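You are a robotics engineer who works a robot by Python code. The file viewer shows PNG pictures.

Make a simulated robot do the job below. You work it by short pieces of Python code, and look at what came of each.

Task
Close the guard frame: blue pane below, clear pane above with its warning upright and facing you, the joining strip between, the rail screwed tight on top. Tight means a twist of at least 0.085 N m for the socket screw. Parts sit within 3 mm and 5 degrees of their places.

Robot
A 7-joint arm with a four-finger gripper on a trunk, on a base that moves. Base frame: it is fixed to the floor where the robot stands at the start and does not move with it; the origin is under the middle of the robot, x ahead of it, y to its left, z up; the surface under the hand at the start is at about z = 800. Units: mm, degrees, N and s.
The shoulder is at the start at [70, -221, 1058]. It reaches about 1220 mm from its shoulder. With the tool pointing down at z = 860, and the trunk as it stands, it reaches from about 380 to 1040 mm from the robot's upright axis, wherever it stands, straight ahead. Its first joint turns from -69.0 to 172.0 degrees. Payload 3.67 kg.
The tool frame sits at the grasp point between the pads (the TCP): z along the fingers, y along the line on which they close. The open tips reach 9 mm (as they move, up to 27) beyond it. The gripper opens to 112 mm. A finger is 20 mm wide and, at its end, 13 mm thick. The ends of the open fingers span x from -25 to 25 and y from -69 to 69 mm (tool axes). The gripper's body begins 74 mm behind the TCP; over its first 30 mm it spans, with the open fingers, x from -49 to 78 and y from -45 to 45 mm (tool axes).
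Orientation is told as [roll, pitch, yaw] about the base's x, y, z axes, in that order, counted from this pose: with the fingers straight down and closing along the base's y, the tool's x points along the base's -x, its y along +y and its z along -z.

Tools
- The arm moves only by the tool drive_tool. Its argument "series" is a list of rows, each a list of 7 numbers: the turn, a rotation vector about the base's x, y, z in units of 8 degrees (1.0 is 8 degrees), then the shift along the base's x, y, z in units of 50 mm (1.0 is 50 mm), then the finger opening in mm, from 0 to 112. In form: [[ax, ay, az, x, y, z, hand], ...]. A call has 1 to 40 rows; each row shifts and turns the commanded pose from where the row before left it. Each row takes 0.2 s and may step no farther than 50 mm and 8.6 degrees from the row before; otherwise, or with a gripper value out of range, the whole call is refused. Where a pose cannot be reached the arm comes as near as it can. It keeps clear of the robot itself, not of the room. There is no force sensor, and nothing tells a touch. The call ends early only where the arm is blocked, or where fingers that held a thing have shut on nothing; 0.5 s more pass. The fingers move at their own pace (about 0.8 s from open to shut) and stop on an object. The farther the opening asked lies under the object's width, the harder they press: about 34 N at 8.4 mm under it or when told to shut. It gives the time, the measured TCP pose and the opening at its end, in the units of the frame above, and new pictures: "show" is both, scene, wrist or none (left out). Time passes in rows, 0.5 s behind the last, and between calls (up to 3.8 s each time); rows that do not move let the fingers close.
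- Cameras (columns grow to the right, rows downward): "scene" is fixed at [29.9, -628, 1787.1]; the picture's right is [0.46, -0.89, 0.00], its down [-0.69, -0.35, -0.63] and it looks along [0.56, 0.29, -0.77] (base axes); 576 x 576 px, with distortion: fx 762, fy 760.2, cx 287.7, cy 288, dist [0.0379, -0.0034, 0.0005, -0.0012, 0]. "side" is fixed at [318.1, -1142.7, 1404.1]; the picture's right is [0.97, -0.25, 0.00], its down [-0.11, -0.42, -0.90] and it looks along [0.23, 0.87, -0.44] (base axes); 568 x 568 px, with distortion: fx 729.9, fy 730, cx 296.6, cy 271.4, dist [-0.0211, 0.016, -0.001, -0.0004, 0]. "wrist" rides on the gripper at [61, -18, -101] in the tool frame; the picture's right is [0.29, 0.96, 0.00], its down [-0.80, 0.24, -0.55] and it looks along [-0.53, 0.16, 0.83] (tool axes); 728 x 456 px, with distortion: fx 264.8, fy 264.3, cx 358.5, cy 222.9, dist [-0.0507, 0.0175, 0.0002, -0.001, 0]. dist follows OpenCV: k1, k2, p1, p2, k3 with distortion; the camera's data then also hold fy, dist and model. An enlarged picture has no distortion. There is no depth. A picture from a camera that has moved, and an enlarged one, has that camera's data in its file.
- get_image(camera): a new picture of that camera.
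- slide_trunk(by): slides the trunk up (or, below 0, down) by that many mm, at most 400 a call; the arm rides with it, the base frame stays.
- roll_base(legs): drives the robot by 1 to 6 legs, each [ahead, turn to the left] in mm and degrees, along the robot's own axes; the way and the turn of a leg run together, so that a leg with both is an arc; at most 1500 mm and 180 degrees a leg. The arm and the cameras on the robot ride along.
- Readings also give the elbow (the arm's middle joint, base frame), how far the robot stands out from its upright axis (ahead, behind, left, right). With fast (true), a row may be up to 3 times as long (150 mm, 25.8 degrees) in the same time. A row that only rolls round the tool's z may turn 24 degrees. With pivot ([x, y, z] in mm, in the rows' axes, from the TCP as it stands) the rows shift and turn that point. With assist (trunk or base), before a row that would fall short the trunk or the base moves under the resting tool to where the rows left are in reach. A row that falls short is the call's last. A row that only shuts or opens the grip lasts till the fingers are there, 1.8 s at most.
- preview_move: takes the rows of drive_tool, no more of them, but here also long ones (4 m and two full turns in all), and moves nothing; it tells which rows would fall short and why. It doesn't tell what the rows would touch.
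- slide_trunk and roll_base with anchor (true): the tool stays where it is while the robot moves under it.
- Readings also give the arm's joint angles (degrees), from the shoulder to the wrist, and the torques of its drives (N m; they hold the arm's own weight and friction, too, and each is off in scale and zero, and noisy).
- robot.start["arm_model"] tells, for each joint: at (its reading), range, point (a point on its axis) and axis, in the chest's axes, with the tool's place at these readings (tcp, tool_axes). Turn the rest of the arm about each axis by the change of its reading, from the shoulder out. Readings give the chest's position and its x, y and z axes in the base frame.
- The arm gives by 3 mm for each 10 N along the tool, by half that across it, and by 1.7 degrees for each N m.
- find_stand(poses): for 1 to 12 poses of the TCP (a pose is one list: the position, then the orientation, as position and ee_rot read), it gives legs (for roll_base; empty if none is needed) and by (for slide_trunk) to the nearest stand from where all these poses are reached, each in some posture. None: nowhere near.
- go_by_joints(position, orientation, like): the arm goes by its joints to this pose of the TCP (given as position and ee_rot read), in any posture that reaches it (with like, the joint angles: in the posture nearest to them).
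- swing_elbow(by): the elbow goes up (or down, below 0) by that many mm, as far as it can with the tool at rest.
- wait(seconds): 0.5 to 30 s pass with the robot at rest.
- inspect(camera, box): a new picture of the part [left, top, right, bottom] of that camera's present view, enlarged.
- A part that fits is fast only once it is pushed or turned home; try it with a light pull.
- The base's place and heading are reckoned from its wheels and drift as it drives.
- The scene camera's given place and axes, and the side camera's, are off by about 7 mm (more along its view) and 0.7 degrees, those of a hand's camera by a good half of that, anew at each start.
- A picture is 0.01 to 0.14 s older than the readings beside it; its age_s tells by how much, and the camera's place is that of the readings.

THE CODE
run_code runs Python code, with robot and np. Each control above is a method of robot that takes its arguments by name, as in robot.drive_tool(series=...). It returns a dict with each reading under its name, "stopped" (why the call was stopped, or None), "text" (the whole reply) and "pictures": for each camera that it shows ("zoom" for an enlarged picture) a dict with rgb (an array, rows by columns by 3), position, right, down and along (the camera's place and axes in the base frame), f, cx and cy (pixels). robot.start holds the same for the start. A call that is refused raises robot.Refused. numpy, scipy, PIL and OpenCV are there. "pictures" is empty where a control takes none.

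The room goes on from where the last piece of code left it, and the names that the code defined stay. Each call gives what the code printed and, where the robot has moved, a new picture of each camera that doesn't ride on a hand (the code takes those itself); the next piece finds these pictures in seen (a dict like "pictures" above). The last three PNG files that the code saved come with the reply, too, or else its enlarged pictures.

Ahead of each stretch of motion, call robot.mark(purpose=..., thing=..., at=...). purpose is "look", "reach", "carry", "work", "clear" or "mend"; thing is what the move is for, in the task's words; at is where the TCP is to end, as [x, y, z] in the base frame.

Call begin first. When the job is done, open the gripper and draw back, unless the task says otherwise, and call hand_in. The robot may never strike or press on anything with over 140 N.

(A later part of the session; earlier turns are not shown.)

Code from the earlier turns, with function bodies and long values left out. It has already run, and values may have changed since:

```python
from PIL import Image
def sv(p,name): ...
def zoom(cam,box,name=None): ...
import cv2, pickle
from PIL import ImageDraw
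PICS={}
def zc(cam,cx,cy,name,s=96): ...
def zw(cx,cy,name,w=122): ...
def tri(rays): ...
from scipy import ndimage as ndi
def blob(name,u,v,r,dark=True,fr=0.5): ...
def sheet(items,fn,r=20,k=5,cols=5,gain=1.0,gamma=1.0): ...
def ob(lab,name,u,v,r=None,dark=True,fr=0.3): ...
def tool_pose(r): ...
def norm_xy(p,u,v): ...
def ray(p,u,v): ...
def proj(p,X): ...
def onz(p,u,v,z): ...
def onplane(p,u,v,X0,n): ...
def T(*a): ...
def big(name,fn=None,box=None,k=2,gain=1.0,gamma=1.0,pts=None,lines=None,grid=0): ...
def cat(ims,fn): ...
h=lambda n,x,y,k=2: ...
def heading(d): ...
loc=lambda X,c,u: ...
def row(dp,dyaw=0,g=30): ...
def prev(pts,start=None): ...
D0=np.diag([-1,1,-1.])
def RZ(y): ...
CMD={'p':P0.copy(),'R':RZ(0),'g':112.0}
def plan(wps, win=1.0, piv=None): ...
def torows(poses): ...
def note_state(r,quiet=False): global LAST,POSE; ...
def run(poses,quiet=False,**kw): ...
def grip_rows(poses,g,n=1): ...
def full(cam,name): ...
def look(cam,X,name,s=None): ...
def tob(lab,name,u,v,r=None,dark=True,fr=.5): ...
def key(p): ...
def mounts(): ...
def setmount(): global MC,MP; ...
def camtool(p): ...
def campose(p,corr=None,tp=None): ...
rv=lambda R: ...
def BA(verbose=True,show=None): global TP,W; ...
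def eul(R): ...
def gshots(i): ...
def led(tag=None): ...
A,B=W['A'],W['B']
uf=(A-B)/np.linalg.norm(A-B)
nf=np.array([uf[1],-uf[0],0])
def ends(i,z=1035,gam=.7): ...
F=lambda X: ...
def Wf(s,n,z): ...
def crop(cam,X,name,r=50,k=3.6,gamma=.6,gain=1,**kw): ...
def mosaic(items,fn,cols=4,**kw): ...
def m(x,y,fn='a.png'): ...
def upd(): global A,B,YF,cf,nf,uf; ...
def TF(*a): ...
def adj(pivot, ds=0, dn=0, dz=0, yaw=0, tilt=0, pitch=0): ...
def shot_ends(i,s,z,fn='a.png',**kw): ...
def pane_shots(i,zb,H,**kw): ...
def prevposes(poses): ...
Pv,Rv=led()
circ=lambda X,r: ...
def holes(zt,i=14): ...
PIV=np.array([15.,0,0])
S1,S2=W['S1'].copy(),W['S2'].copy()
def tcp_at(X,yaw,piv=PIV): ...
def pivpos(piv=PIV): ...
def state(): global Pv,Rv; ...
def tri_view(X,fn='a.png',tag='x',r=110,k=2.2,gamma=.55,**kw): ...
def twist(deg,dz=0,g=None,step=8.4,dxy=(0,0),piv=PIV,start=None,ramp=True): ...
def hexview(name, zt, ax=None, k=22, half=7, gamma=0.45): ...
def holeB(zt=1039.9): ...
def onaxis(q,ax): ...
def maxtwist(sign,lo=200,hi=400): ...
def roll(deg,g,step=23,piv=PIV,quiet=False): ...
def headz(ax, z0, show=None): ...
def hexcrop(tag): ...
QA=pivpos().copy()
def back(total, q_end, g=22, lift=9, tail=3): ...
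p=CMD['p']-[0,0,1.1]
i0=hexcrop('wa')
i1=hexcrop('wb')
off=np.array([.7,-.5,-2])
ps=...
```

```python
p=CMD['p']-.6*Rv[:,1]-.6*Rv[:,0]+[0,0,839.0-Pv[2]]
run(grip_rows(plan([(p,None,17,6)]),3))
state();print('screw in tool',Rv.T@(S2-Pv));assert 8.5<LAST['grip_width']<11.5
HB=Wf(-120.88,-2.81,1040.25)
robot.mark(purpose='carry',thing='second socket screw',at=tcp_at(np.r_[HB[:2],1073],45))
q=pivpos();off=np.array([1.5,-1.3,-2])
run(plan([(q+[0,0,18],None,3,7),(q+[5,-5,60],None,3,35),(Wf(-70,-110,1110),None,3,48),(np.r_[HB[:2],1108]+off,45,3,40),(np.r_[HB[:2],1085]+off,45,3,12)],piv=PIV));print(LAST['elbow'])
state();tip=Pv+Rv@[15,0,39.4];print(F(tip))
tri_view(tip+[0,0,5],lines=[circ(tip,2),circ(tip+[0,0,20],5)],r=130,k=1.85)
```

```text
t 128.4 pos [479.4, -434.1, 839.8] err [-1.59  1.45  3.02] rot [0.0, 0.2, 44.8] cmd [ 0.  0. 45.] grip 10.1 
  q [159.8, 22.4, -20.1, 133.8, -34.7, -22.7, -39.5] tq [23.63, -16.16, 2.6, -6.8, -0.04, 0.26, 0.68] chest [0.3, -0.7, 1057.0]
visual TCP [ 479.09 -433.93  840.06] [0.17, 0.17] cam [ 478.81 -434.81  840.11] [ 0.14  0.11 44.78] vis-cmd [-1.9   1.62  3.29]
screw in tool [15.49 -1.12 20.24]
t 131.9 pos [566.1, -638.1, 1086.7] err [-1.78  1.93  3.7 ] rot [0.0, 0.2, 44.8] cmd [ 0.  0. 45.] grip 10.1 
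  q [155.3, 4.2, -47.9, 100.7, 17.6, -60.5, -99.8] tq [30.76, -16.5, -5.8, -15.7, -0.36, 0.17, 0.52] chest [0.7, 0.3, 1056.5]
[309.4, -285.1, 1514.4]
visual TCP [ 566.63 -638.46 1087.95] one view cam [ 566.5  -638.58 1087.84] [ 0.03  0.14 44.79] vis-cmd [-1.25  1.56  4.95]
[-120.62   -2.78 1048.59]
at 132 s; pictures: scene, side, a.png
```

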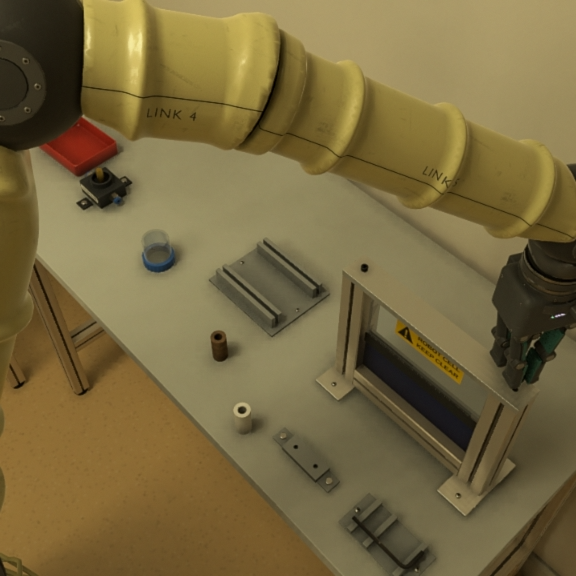

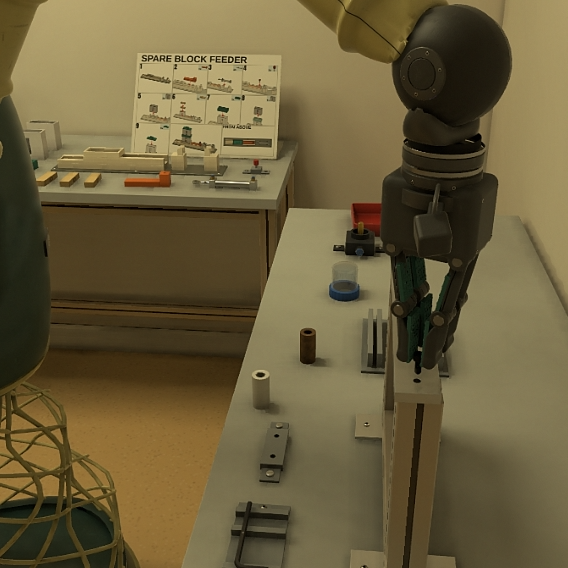

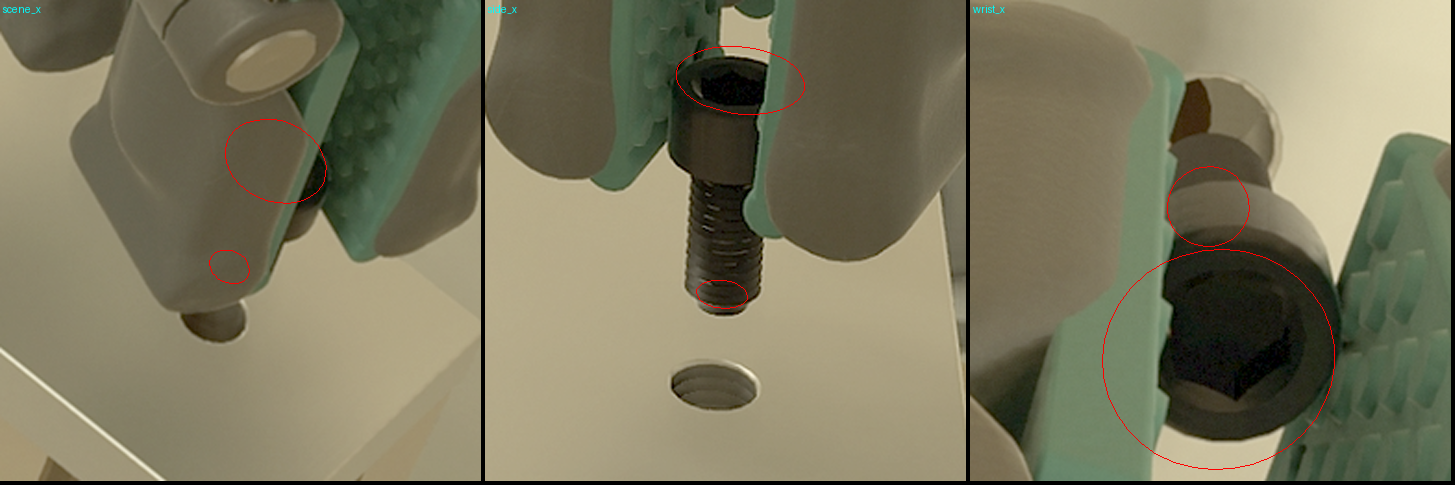

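```python
tp=TF(m(723,292),m(1212,193));hd=TF(m(733,87),m(1225,338));hh=TF(m(716,384),m(1213,142))
print(Rv.T@(Wf(*tp)-Pv),Rv.T@(Wf(*hd)-Pv))
tri_view(tip+[0,0,5],lines=[circ(Wf(*tp),3),circ(Wf(*hd),4.7),circ(HB,3.7),circ(B,3)],r=130,k=1.85)
```

```text
[-121.57   -2.93 1049.38] [0.13, 0.13]
[-121.6    -3.28 1068.46] [0.1, 0.1]
[-121.2    -2.98 1040.41] [0.29, 0.29]
[15.92 -0.26 38.62] [16.15  0.05 19.54]
at 132 s; pictures: a.png
```

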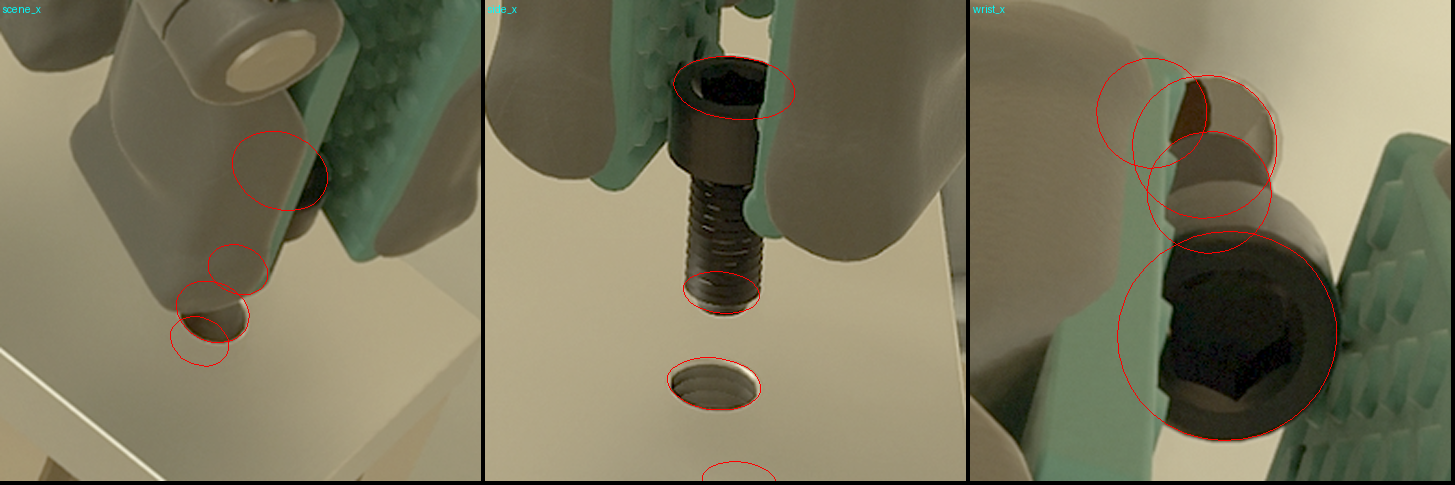

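```python
p=CMD['p']+.2*uf;z0=Pv[2]
run(plan([(p-[0,0,6],None,3,4),(p-[0,0,14.5],None,3,3)]));state()
if z0-Pv[2]>13:
    robot.mark(purpose='mend',thing='rail',at=tcp_at(np.r_[B[:2],1073],45))
    run(plan([(CMD['p']+.9*uf+2.8*nf,None,3,1.2)]));state()
hd0=Pv+Rv@[16,0,19.6];print(F(hd0))
tri_view(hd0-[0,0,4],lines=[circ(np.r_[B[:2],hd0[2]],4.8),circ(np.r_[B[:2],1040.25],3.7)],r=130,k=1.85)
rl=[[Wf(-100,-20,1040.25),Wf(-140,-20,1040.25),Wf(-140,20,1040.25),Wf(-100,20,1040.25)]]
mosaic([(c,Wf(-135,0,1035),c+'_e') for c in('scene','side')],'b.png',r=180,k=1.8,lines=rl)
```

```text
t 133.3 pos [564.9, -639.0, 1071.0] err [-3.05  0.84  2.5 ] rot [0.1, 0.2, 44.8] cmd [ 0.  0. 45.] grip 10.1 
  q [154.7, 4.9, -47.4, 101.6, 17.7, -58.7, -99.8] tq [30.68, -16.91, -5.89, -15.17, -0.2, 0.15, 0.56] chest [0.4, 0.4, 1056.6]
visual TCP [ 566.15 -638.39 1072.01] one view cam [ 565.57 -638.01 1071.5 ] [ 0.14  0.31 44.88] vis-cmd [-1.8   1.45  3.51]
t 134.2 pos [567.7, -639.5, 1072.2] err [-3.19  0.46  3.7 ] rot [0.1, 0.2, 44.8] cmd [ 0.  0. 45.] grip 10.1 
  q [154.5, 4.9, -47.3, 101.3, 17.7, -58.9, -99.7] tq [30.89, -15.77, -6.44, -14.21, -0.06, 0.39, 0.54] chest [0.5, 0.5, 1056.6]
visual TCP [ 569.23 -638.43 1071.36] one view cam [ 569.37 -639.72 1071.53] [ 0.23  0.21 44.79] vis-cmd [-1.66  1.53  2.86]
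[-120.54   -0.79 1051.82]
at 134 s; pictures: scene, side, a.png, b.png
```

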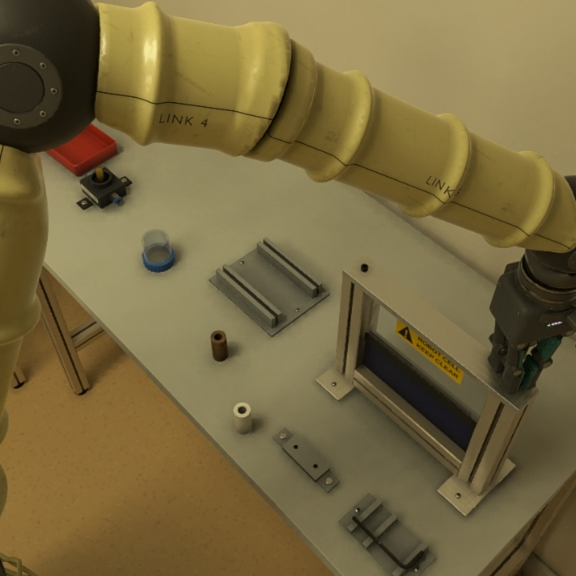

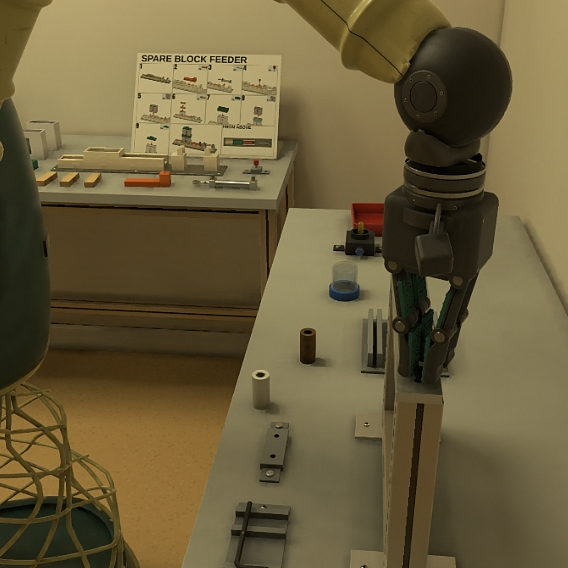

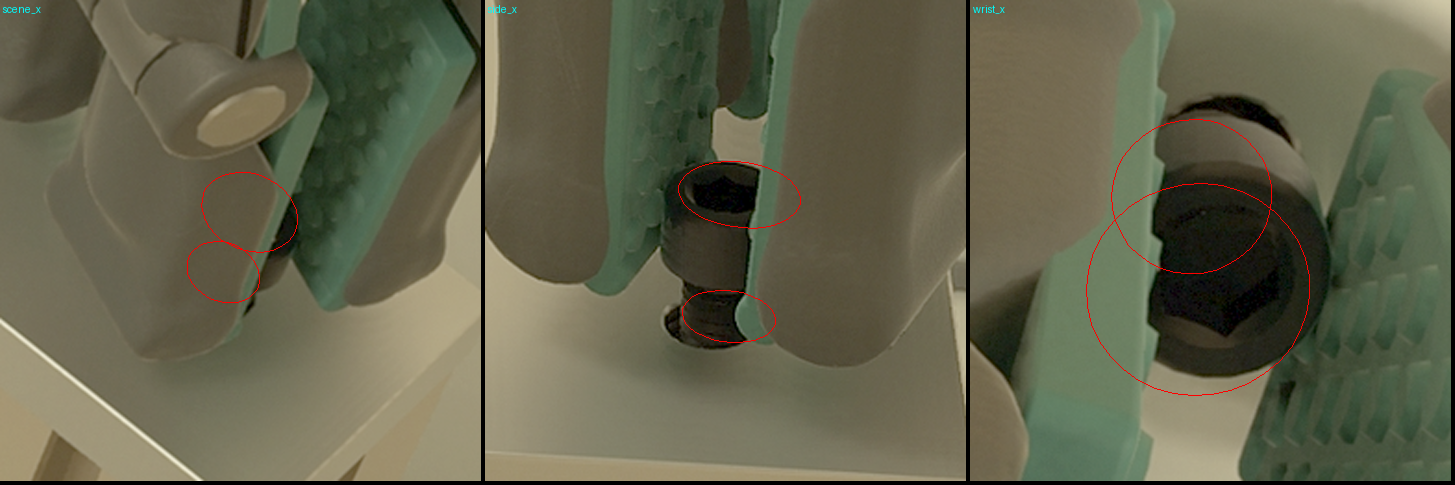

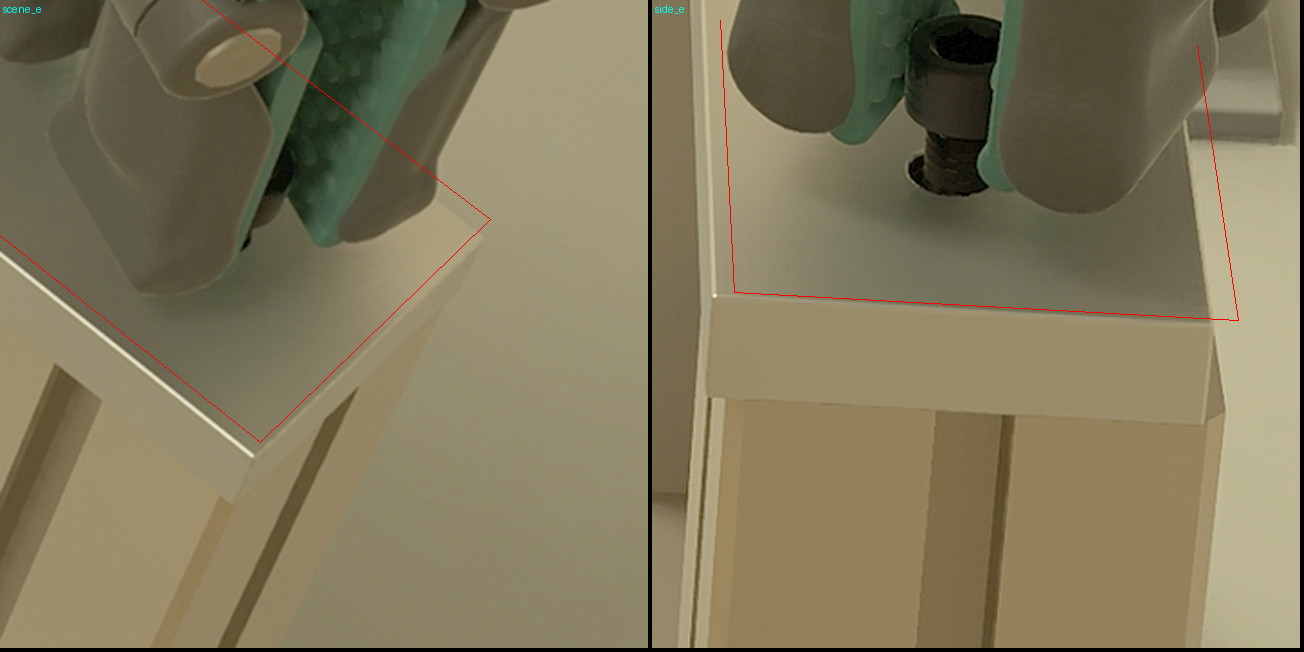

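```python
run(plan([(CMD['p']+.6*uf+1.15*nf,None,3,1.2)],win=.5));state()
hd0=Pv+Rv@[16,0,19.6];print(F(hd0))
tri_view(hd0-[0,0,4],lines=[circ(np.r_[B[:2],hd0[2]],4.8),circ(np.r_[B[:2],1040.25],3.7)],r=130,k=1.85)
mosaic([(c,Wf(-135,0,1035),c+'_e') for c in('scene','side')],'b.png',r=180,k=1.8,lines=rl)
```

```text
t 134.9 pos [570.3, -637.7, 1071.4] err [-1.88  2.1   2.9 ] rot [0.1, 0.3, 44.8] cmd [ 0.  0. 45.] grip 10.1 
  q [154.4, 5.0, -47.2, 101.0, 17.7, -59.0, -99.5] tq [31.42, -17.03, -6.0, -15.51, -0.19, 0.28, 0.6] chest [0.4, 0.5, 1056.6]
visual TCP [ 570.48 -638.52 1071.91] one view cam [ 570.68 -638.62 1072.08] [ 0.17  0.24 44.82] vis-cmd [-1.69  1.28  3.41]
[-120.21    0.42 1052.38]
at 135 s; pictures: scene, side, a.png, b.png
```

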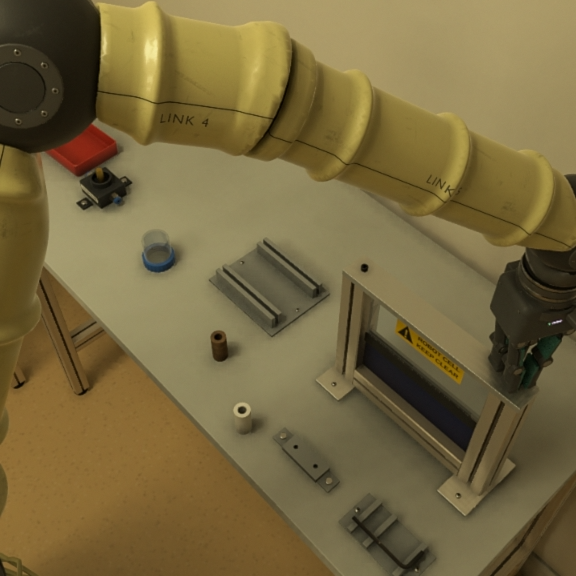

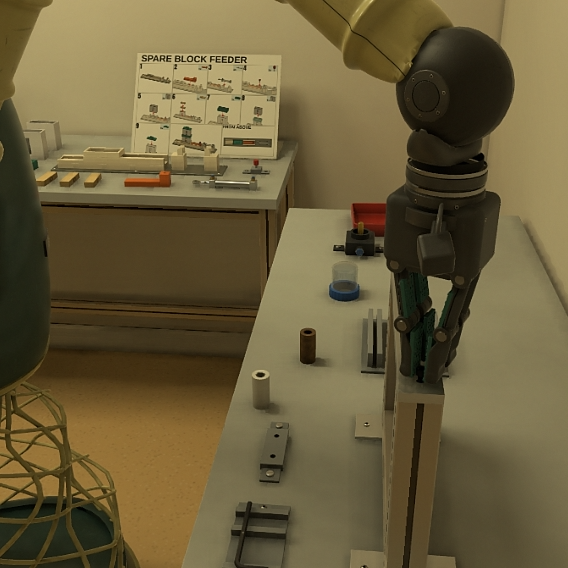

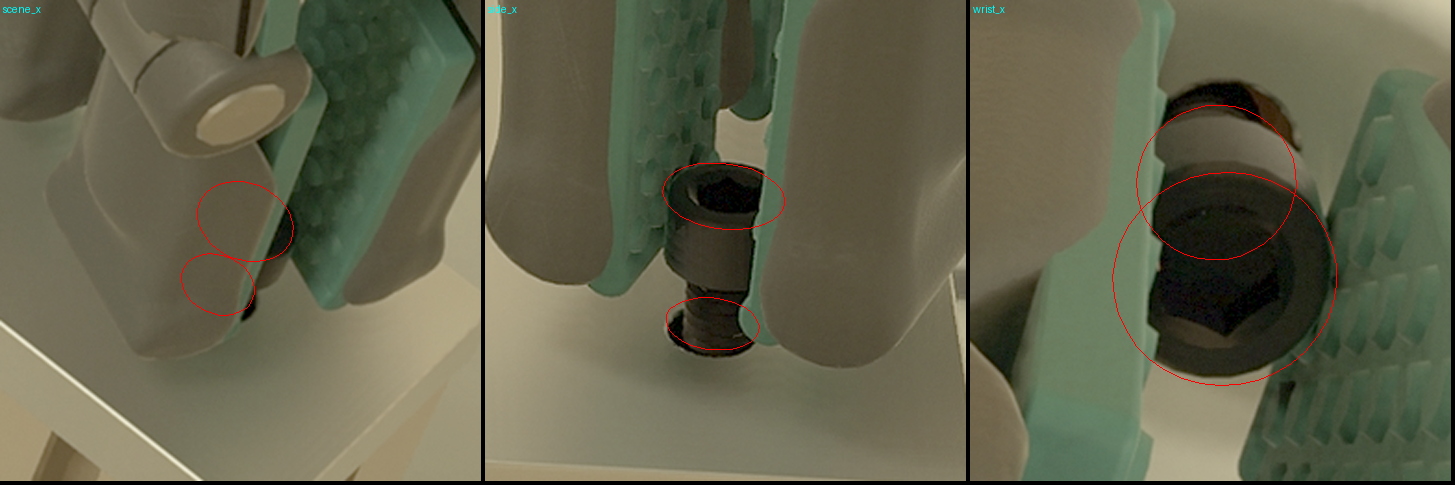

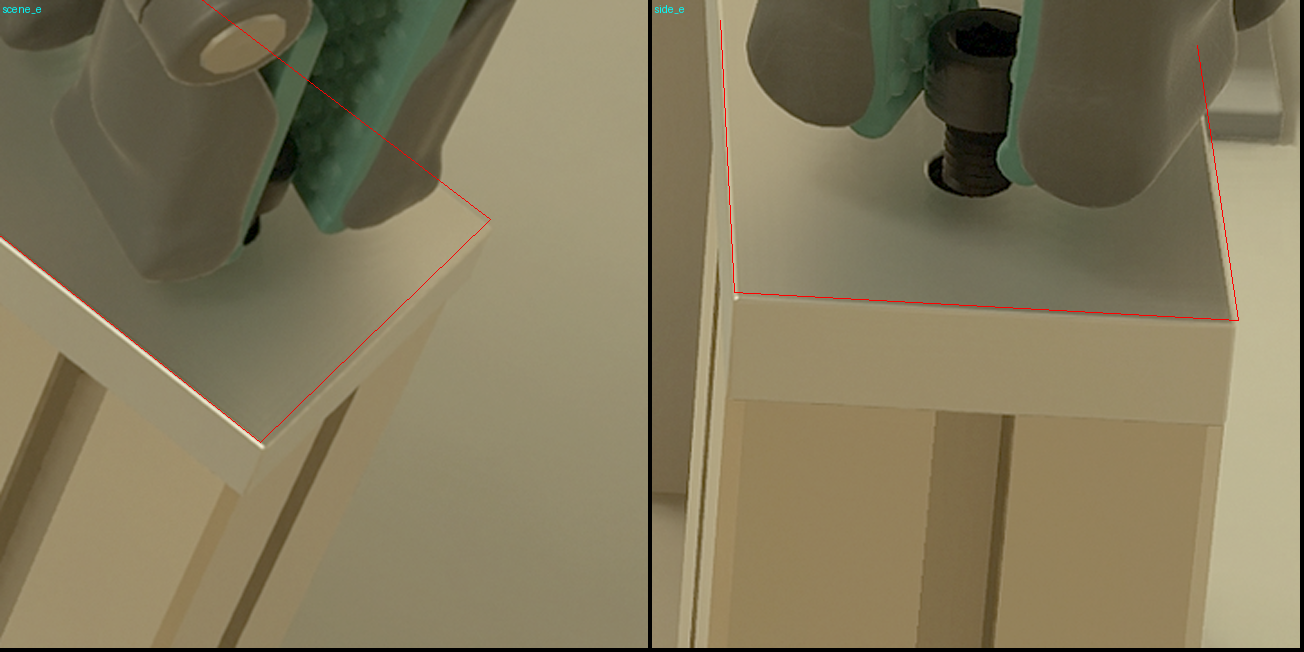

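```python
PB=np.array([16.,0,0])
robot.mark(purpose='work',thing='second socket screw',at=tcp_at(np.r_[B[:2],1069],-205))
ps=plan([(CMD['p']-[0,0,3.3]+.2*uf-.2*nf,None,3,2)],win=.5)
ps+=twist(-250,dz=-.7,start=ps[-1],piv=PB,step=8.5);prevposes(ps)
run(ps);state();i1=hexcrop('wb');print(LAST['elbow']);print(F(Pv+Rv@[16,0,19.6]))
QB=pivpos(PB).copy()
def unwind(deg,piv=PIV):
    ps=[(CMD['p']+[0,0,1.2],CMD['R'],14),(CMD['p']+[0,0,2.5],CMD['R'],22)]
    run(ps+twist(deg,g=22,step=22,start=ps[-1],piv=piv),fast=True)
unwind(268,PB);print(LAST['elbow']);state()
print(headz(B,1049.4,'b.png'));tri_view(np.r_[B[:2],1049.4],lines=[circ(np.r_[B[:2],1049.4],5)]);i1.save('c.png')
```

```text
every row is in reach
t 141.9 pos [543.8, -643.6, 1067.5] err [-2.44  0.49  3.  ] rot [-0.1, -0.3, 154.8] cmd [  0.   0. 155.] grip 10.0 
  q [115.2, -10.6, -91.0, 103.7, 64.4, -89.7, 112.0] tq [42.08, -2.95, -19.73, -7.7, 0.1, 0.68, 0.5] chest [2.1, -1.5, 1058.8]
visual TCP [ 545.04 -643.09 1068.74] no view cam [ 545.04 -643.09 1068.74] [ -0.13  -0.19 154.92] vis-cmd [-1.21  1.01  4.24]
[535.8, -162.8, 1279.0]
[-120.05    0.82 1049.07]
t 145.6 pos [566.1, -637.6, 1070.8] err [-1.91 -1.    3.8 ] rot [0.2, 0.1, 63.3] cmd [ 0.  0. 63.] grip 21.8 
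  q [157.3, 7.3, -44.2, 101.8, 12.4, -57.5, -113.6] tq [29.84, -18.24, -4.72, -15.65, -0.09, 0.23, 0.58] chest [1.7, -1.6, 1058.6]
[293.1, -311.4, 1523.4]
visual TCP [ 567.41 -635.56 1070.93] [0.11, 0.11] cam [ 567.17 -637.32 1069.82] [ 0.17  0.2  63.25] vis-cmd [-0.59  1.04  3.93]
1049.3051428190518
at 146 s; pictures: scene, side, b.png, a.png, c.png
```

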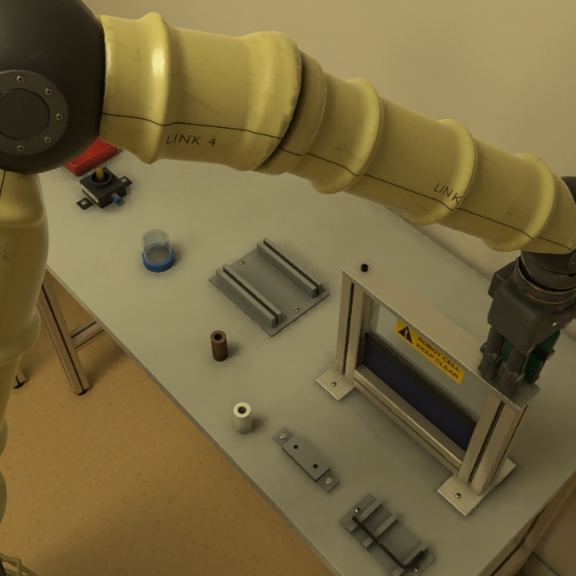

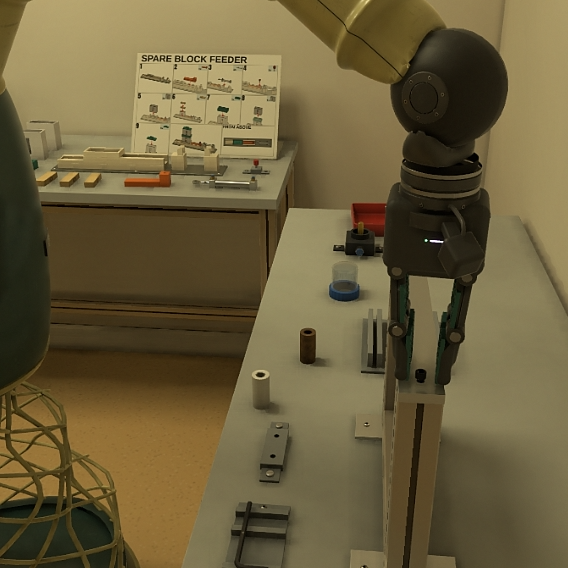

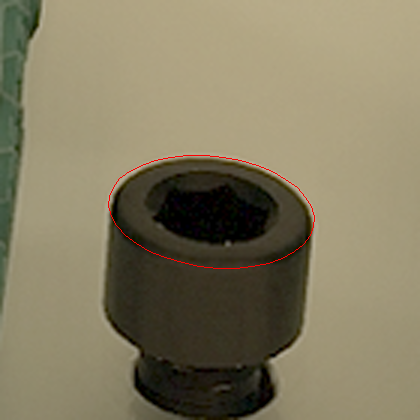

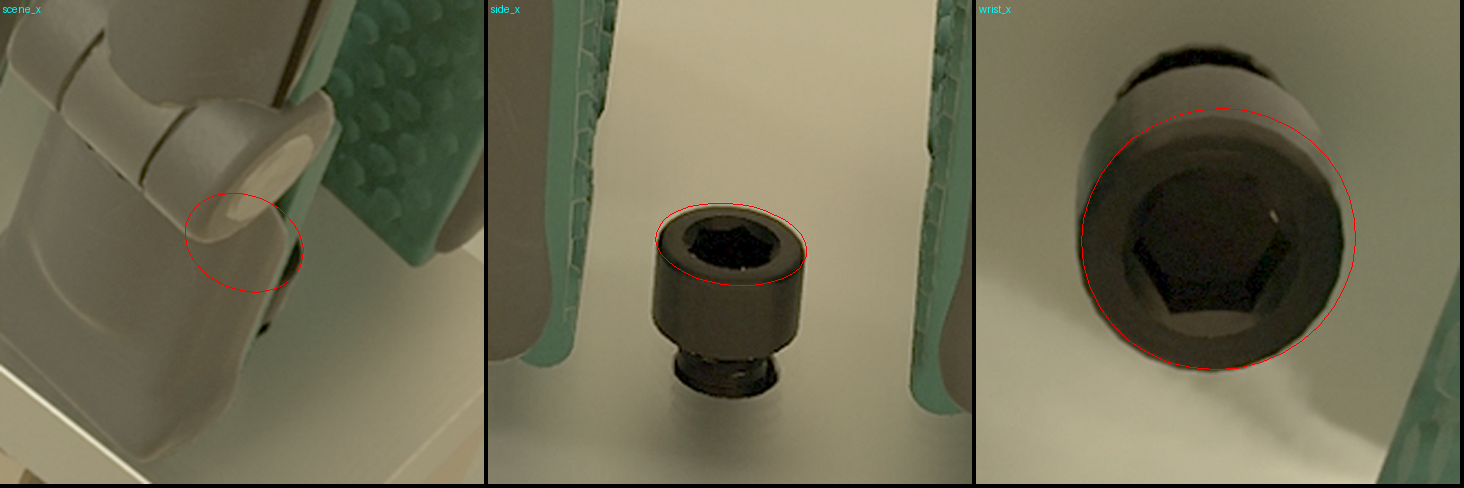

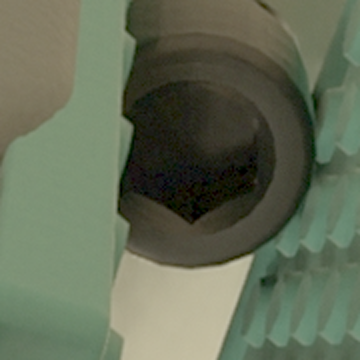

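```python
def regrip(deg,dz,g=3,piv=PIV,dxy=(0,0)):
    ps=twist(deg,dz=dz,g=19,step=16,piv=piv,dxy=dxy);run(ps+[(ps[-1][0],ps[-1][1],g)],fast=True)
regrip(60,-2.3,piv=PB);state();i0=hexcrop('wa')
ps=twist(-388,dz=-1.08,step=11,piv=PB);r=robot.preview_move(series=torows(ps));print(r['text'])
assert 'every row' in r['text']
run(ps,fast=True);state();i1=hexcrop('wb');print(LAST['elbow'])
cat([i0,i1],'b.png')
```

```text
t 147.1 pos [550.0, -636.3, 1067.8] err [-2.03  1.14  3.1 ] rot [-0.2, 0.0, 123.2] cmd [  0.   0. 123.] grip 9.5 
  q [167.9, 18.1, -34.8, 103.9, -8.9, -55.9, -156.3] tq [23.71, -22.97, 1.61, -14.35, 0.07, 0.12, 0.62] chest [1.7, -1.6, 1058.6]
visual TCP [ 549.46 -636.68 1069.35] one view cam [ 549.51 -636.9  1068.93] [ -0.14   0.1  123.25] vis-cmd [-2.57  0.76  4.65]
every row is in reach
t 154.9 pos [557.1, -632.9, 1066.5] err [-2.25  2.02  2.88] rot [0.3, 0.0, 94.8] cmd [ 0.  0. 95.] grip 10.1 
  q [108.1, -11.1, -97.7, 103.1, 69.8, -96.6, 170.8] tq [45.12, -2.15, -19.78, -6.6, 0.26, 0.71, 0.36] chest [1.7, -1.6, 1058.8]
visual TCP [ 557.85 -633.29 1067.96] one view cam [ 558.4  -633.34 1068.44] [ 0.33 -0.14 94.82] vis-cmd [-1.5   1.63  4.34]
[559.0, -157.9, 1222.5]
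at 155 s; pictures: scene, side, b.png
```

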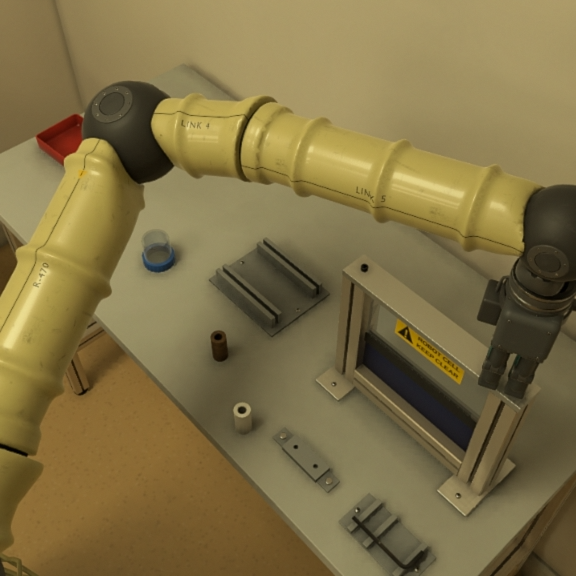

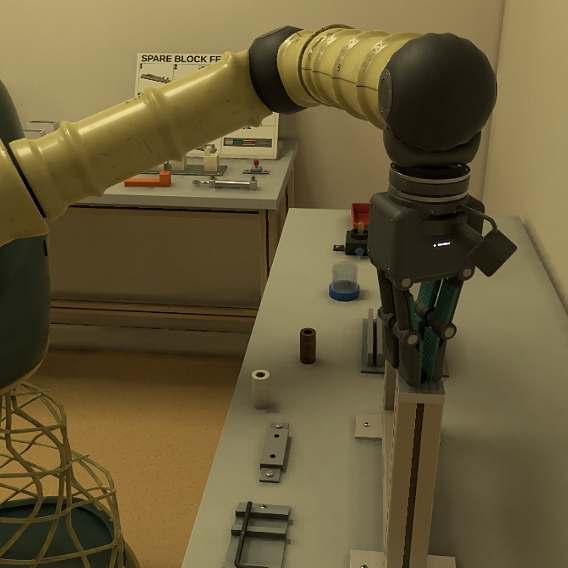

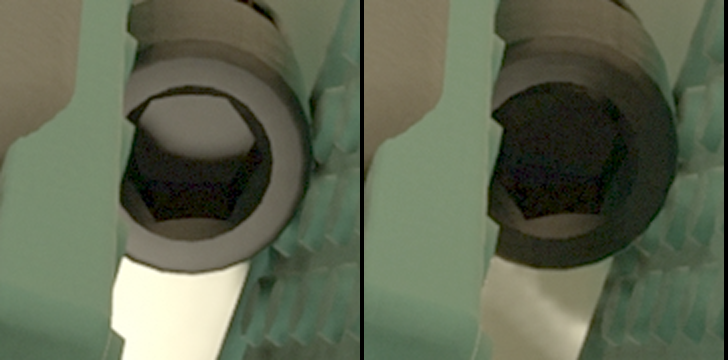

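```python
def rewind(deg,dz,g=3,piv=PIV):
    ps=[(CMD['p']+[0,0,1.2],CMD['R'],14),(CMD['p']+[0,0,2.5],CMD['R'],22)]
    tw=twist(deg,g=21,step=22,start=ps[-1],piv=piv)
    tw=[(p+[0,0,(dz-2.5)*np.clip((i-len(tw)+4)/3,0,1)],R,g) for i,(p,R,g) in enumerate(tw)]
    run(ps+tw+[(tw[-1][0],tw[-1][1],g)],fast=True)
rewind(391,.4,piv=PB);state();i0=hexcrop('wa')
ps=twist(-386,dz=-1.07,step=11,piv=PB);r=robot.preview_move(series=torows(ps));print(r['text'])
assert 'every row' in r['text']
run(ps,fast=True);state();i1=hexcrop('wb')
unwind(323,PB);state()
print(headz(B,1047.2,'c.png'));cat([i0,i1],'b.png');tri_view(np.r_[B[:2],1047.2],lines=[circ(np.r_[B[:2],1047.2],5)])
```

```text
t 159.9 pos [549.5, -637.3, 1068.3] err [-1.84  0.61  4.28] rot [-0.2, 0.1, 126.0] cmd [  0.   0. 126.] grip 10.1 
  q [167.8, 18.0, -35.0, 104.0, -8.8, -55.8, -159.2] tq [25.19, -22.79, 1.67, -14.67, -0.15, -0.26, 0.57] chest [1.8, -1.9, 1058.9]
visual TCP [ 549.31 -636.95 1068.86] one view cam [ 549.69 -637.11 1068.94] [ -0.06   0.21 125.99] vis-cmd [-2.03  0.96  4.84]
every row is in reach
t 167.7 pos [556.6, -632.6, 1066.0] err [-1.36  2.5   3.05] rot [0.4, 0.0, 99.7] cmd [  0.   0. 100.] grip 9.8 
  q [108.3, -11.2, -97.5, 103.3, 69.6, -96.1, 165.9] tq [45.57, -4.73, -21.41, -7.95, 0.68, 0.38, 0.41] chest [1.7, -1.8, 1058.5]
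visual TCP [ 555.89 -634.13 1067.75] one view cam [ 557.35 -634.37 1068.79] [ 0.33 -0.01 99.61] vis-cmd [-2.08  0.97  4.8 ]
t 171.8 pos [567.8, -636.4, 1072.2] err [-0.21  0.2   6.75] rot [-0.1, 0.1, 62.8] cmd [ 0.  0. 63.] grip 21.9 
  q [156.4, 6.2, -45.4, 101.8, 14.5, -57.9, -115.0] tq [29.03, -16.66, -4.78, -14.64, -0.08, 0.2, 0.5] chest [1.6, -1.6, 1058.4]
visual TCP [ 567.28 -635.37 1072.23] [0.04, 0.04] cam [ 566.06 -635.95 1072.36] [ 0.06  0.32 62.96] vis-cmd [-0.72  1.23  6.78]
1047.1574109159883
at 172 s; pictures: scene, side, c.png, b.png, a.png
```

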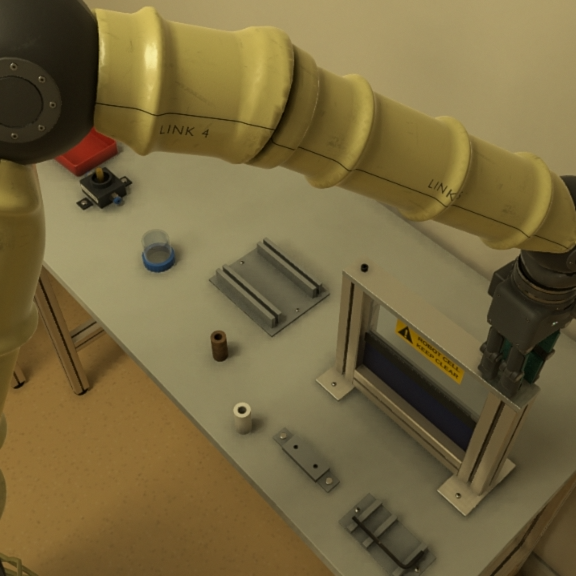

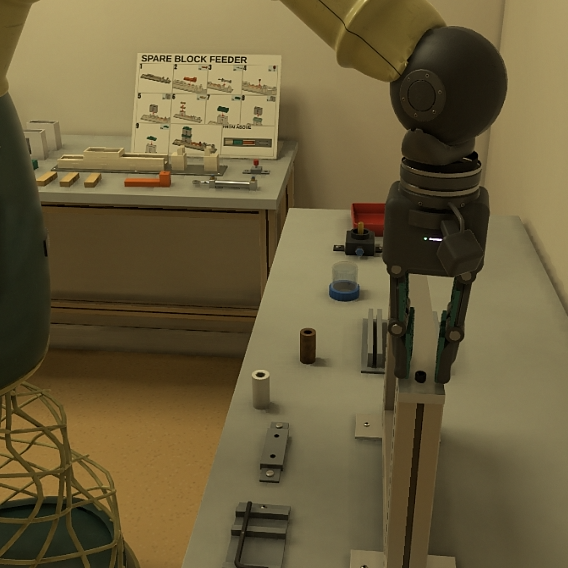

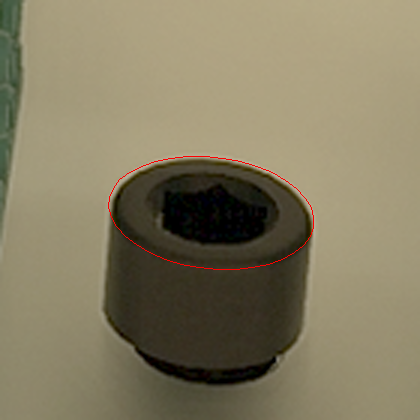

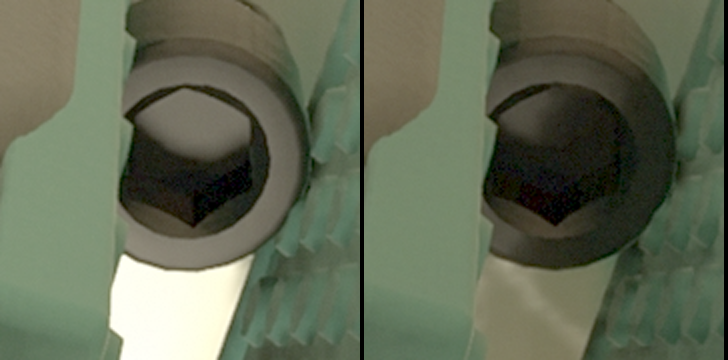

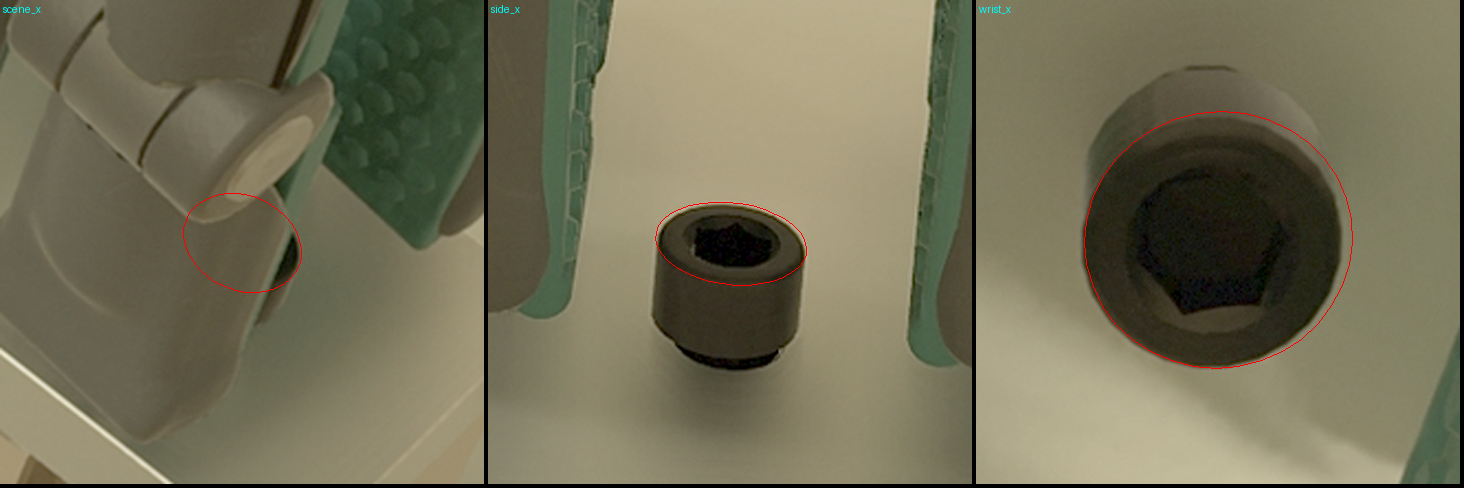

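```python
def rect(name,X,ex,ey,k=24,half=6.5):
    g=np.arange(-int(half*k),int(half*k)+1)/k;U,V=np.meshgrid(g,-g)
    uv=proj(name,X+U.ravel()[:,None]*ex+V.ravel()[:,None]*ey).astype(np.float32).reshape(*U.shape,2)
    return cv2.remap(PICS[name]['rgb'].astype(np.float32),uv[...,0],uv[...,1],cv2.INTER_CUBIC)
def hexang(ax,zt,tag='hx',cam='wrist',N=4,k=24):
    # direction of a corner of the socket, in base axes, modulo 60 degrees
    X=np.r_[ax[:2],zt-.2];acc=0
    for i in range(N): acc=acc+look(cam,X,tag)['rgb'].astype(float)
    PICS[tag]['rgb']=acc/N
    im=rect(tag,X,np.array([1.,0,0]),np.array([0,1.,0]),k);c0=(im.shape[0]-1)/2
    L=ndi.gaussian_filter(np.log(np.clip(im.mean(2),0,None)+4),1.3);gy,gx=np.gradient(L);gy=-gy
    t=np.linspace(-1.15,1.15,15);best=[]
    cx,cy=[a.ravel() for a in np.meshgrid(np.arange(-1.6,1.61,.06),np.arange(-1.6,1.61,.06))]
    def score(a,cx,cy,r):
        s=0
        for j in range(6):
            b=np.radians(a+30+60*j);n=np.array([np.cos(b),np.sin(b)]);G=gx*n[0]+gy*n[1]
            x=cx[:,None]+r*n[0]-t*n[1];y=cy[:,None]+r*n[1]+t*n[0]
            v=ndi.map_coordinates(G,[c0-y*k,c0+x*k],order=1);s=s+np.sqrt(np.abs(np.tanh(v/.08).mean(1))+.02)
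        return s
    for a in np.arange(0,60,3.):
        s=score(a,cx,cy,2.6);i=s.argmax();best.append((s[i],a,cx[i],cy[i],2.6))
    _,a0,x0,y0,_=max(best);dx,dy=[a.ravel() for a in np.meshgrid(np.arange(-.12,.121,.02),np.arange(-.12,.121,.02))]
    for a in a0+np.arange(-4,4.1,.5):
        for r in(2.5,2.55,2.6,2.65,2.7):
            s=score(a,x0+dx,y0+dy,r);i=s.argmax();best.append((s[i],a,x0+dx[i],y0+dy[i],r))
    s,a,x0,y0,r=max(best)
    I=Image.fromarray(np.clip(255*(np.clip(im,0,None)/255*1.6)**.45,0,255).astype(np.uint8));d=ImageDraw.Draw(I)
    for j in range(6):
        b=np.radians(a+60*j);d.line([(c0+(x0+q*np.cos(b))*k,c0-(y0+q*np.sin(b))*k) for q in(3.3,4.6)],fill=(255,0,0))
    d.text((3,3),f'{a%60:.1f} r{r}',fill=(0,255,255));HX.append(I);print('hex',round(a%60,1),'r',r,'off',round(x0,2),round(y0,2),'rel to hand',round((a-eul(Rv)[2])%60,1));return a%60
HX=[];hexang(B,1047.16)
regrip(63,-4.0,g=0,piv=PB);state();hexang(B,1047.16)
run(twist(-290,dz=-.8,step=11,piv=PB),fast=True);state();hexang(B,1046.35)
cat(HX,'a.png')
```

```text
hex 56.5 r 2.55 off 0.28 0.12 rel to hand 53.6
t 173.3 pos [550.9, -636.7, 1066.3] err [-0.44  1.21  4.85] rot [0.1, 0.3, 125.8] cmd [  0.   0. 126.] grip 9.9 
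  q [167.5, 17.8, -35.1, 104.0, -8.4, -55.6, -159.4] tq [24.11, -23.39, 2.68, -15.39, 0.09, 0.04, 0.53] chest [1.6, -1.7, 1059.2]
visual TCP [ 549.6  -637.57 1067.75] one view cam [ 550.14 -638.43 1066.53] [  0.02   0.33 125.95] vis-cmd [-1.74  0.35  6.3 ]
hex 1.5 r 2.55 off -0.28 -0.5 rel to hand 55.6
t 179.3 pos [544.2, -653.9, 1067.1] err [-1.16  1.37  6.45] rot [-0.1, 0.2, -164.2] cmd [   0.    0. -164.] grip 8.7 
  q [119.8, -9.3, -86.2, 102.8, 61.1, -85.2, 73.0] tq [40.87, -6.65, -17.96, -9.74, 0.5, 0.55, 0.44] chest [1.0, 0.0, 1057.6]
visual TCP [ 543.73 -654.16 1065.8 ] no view cam [ 543.73 -654.16 1065.8 ] [  -0.13    0.22 -164.09] vis-cmd [-1.63  1.11  5.15]
hex 4.0 r 2.65 off 0.86 -0.14 rel to hand 48.1
at 179 s; pictures: scene, side, a.png
```

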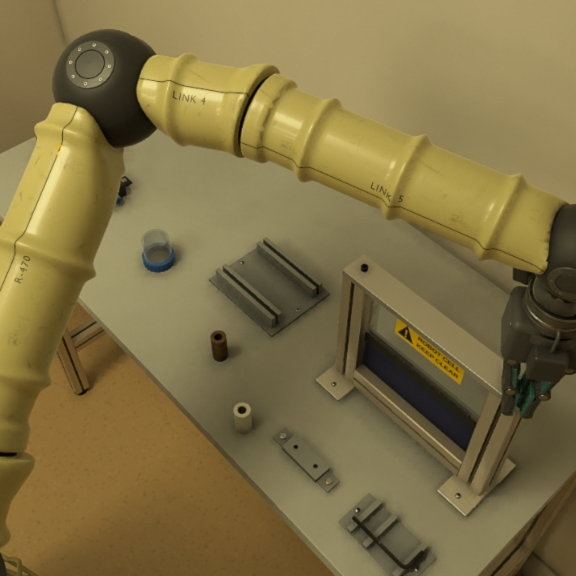

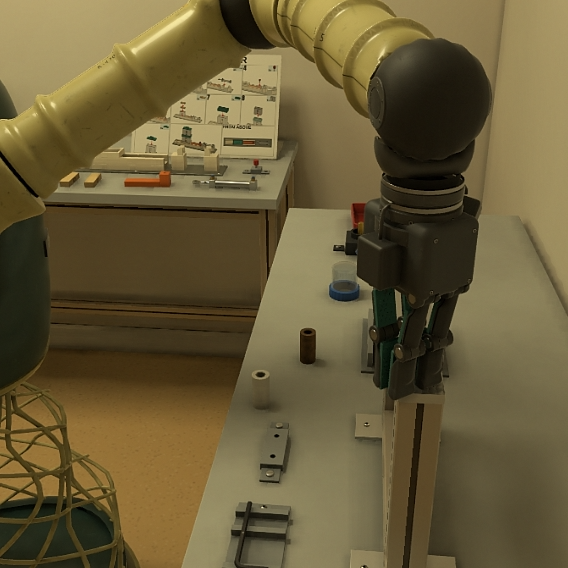

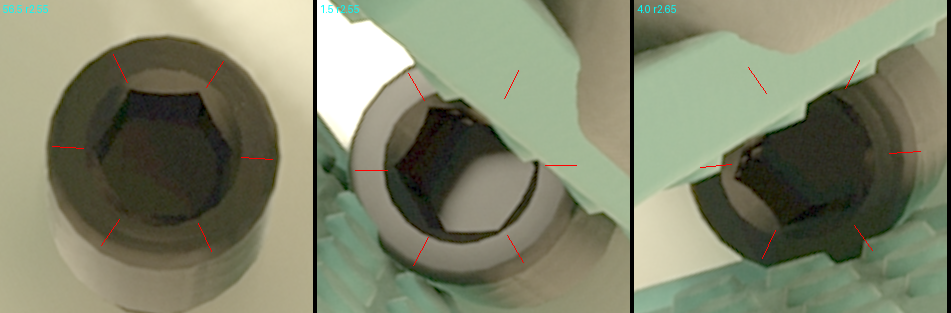

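```python
def toolhex(tag='hx',x=16,z=20.3,N=4,k=26):
    X=Pv+Rv@[x,0,z];acc=0
    for i in range(N): acc=acc+look('wrist',X,tag)['rgb'].astype(float)
    PICS[tag]['rgb']=acc/N;im=rect(tag,X,Rv[:,1],Rv[:,0],k)
    I=Image.fromarray(np.clip(255*(np.clip(im,0,None)/255*2)**.45,0,255).astype(np.uint8));ImageDraw.Draw(I).text((3,3),f'yaw {eul(Rv)[2]:.1f}',fill=(255,0,0));HX.append(I)
HX=[];toolhex()
for d in(35,30):
    run(twist(-d,dz=0,piv=PB));state();toolhex()
cat(HX,'a.png')
```

```text
t 180.6 pos [544.3, -643.9, 1066.2] err [-1.32  1.75  5.55] rot [-0.2, 0.1, 160.8] cmd [  0.   0. 161.] grip 8.7 
  q [114.9, -10.5, -91.1, 103.9, 65.1, -89.7, 105.6] tq [43.13, -4.55, -18.51, -7.8, -0.18, -0.15, 0.36] chest [1.9, -0.6, 1058.7]
visual TCP [ 543.55 -644.26 1067.96] no view cam [ 543.55 -644.26 1067.96] [ -0.16   0.15 160.87] vis-cmd [-2.07  1.39  7.31]
t 181.7 pos [549.5, -638.3, 1065.9] err [-0.75  0.48  5.25] rot [0.1, 0.1, 130.9] cmd [  0.   0. 131.] grip 8.7 
  q [111.4, -11.1, -94.6, 104.0, 67.5, -92.9, 134.8] tq [42.15, -3.54, -17.37, -5.85, -0.05, 0.14, 0.58] chest [0.4, -0.7, 1058.9]
visual TCP [ 548.85 -637.39 1067.31] one view cam [ 549.7  -638.12 1066.7 ] [  0.14   0.21 130.92] vis-cmd [-1.4   1.39  6.66]
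at 182 s; pictures: scene, side, a.png
```

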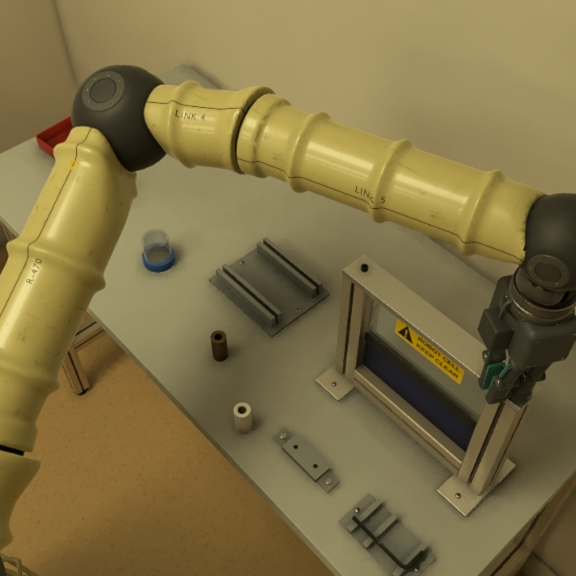

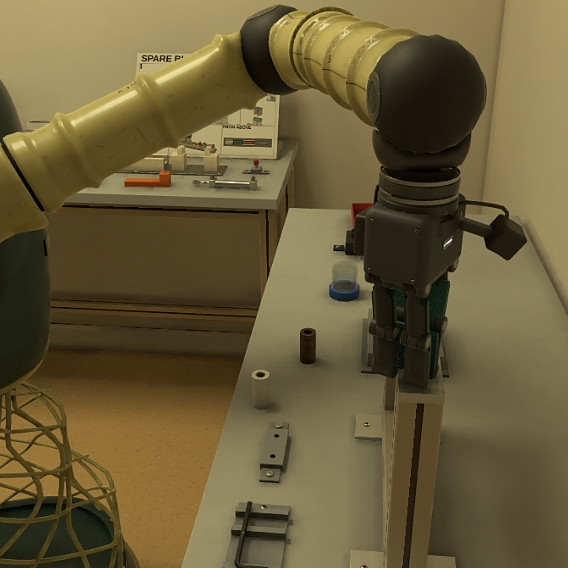

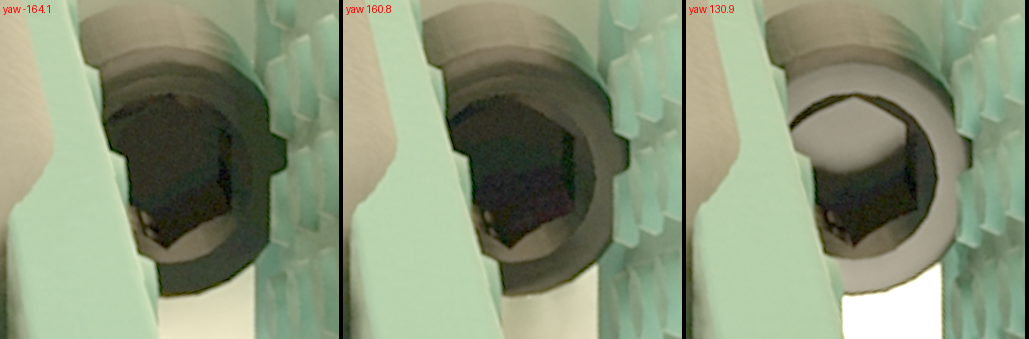

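```python
run(twist(-31,dz=0,piv=PB));state();toolhex()
cat(HX,'a.png')
tri_view(np.r_[B[:2],1044],'b.png',lines=[circ(np.r_[B[:2],1046.2],5)])
```

```text
t 182.8 pos [556.7, -634.4, 1068.8] err [-1.26  0.7   8.15] rot [0.2, -0.1, 99.6] cmd [  0.   0. 100.] grip 8.7 
  q [108.2, -11.1, -97.5, 103.2, 69.7, -96.3, 166.0] tq [44.88, -3.4, -19.66, -6.98, 0.74, 0.02, 0.37] chest [0.1, -0.8, 1058.6]
visual TCP [ 556.51 -634.35 1067.71] one view cam [ 556.43 -634.3  1067.74] [ 0.24 -0.08 99.56] vis-cmd [-1.45  0.75  7.06]
at 183 s; pictures: scene, side, a.png, b.png
```

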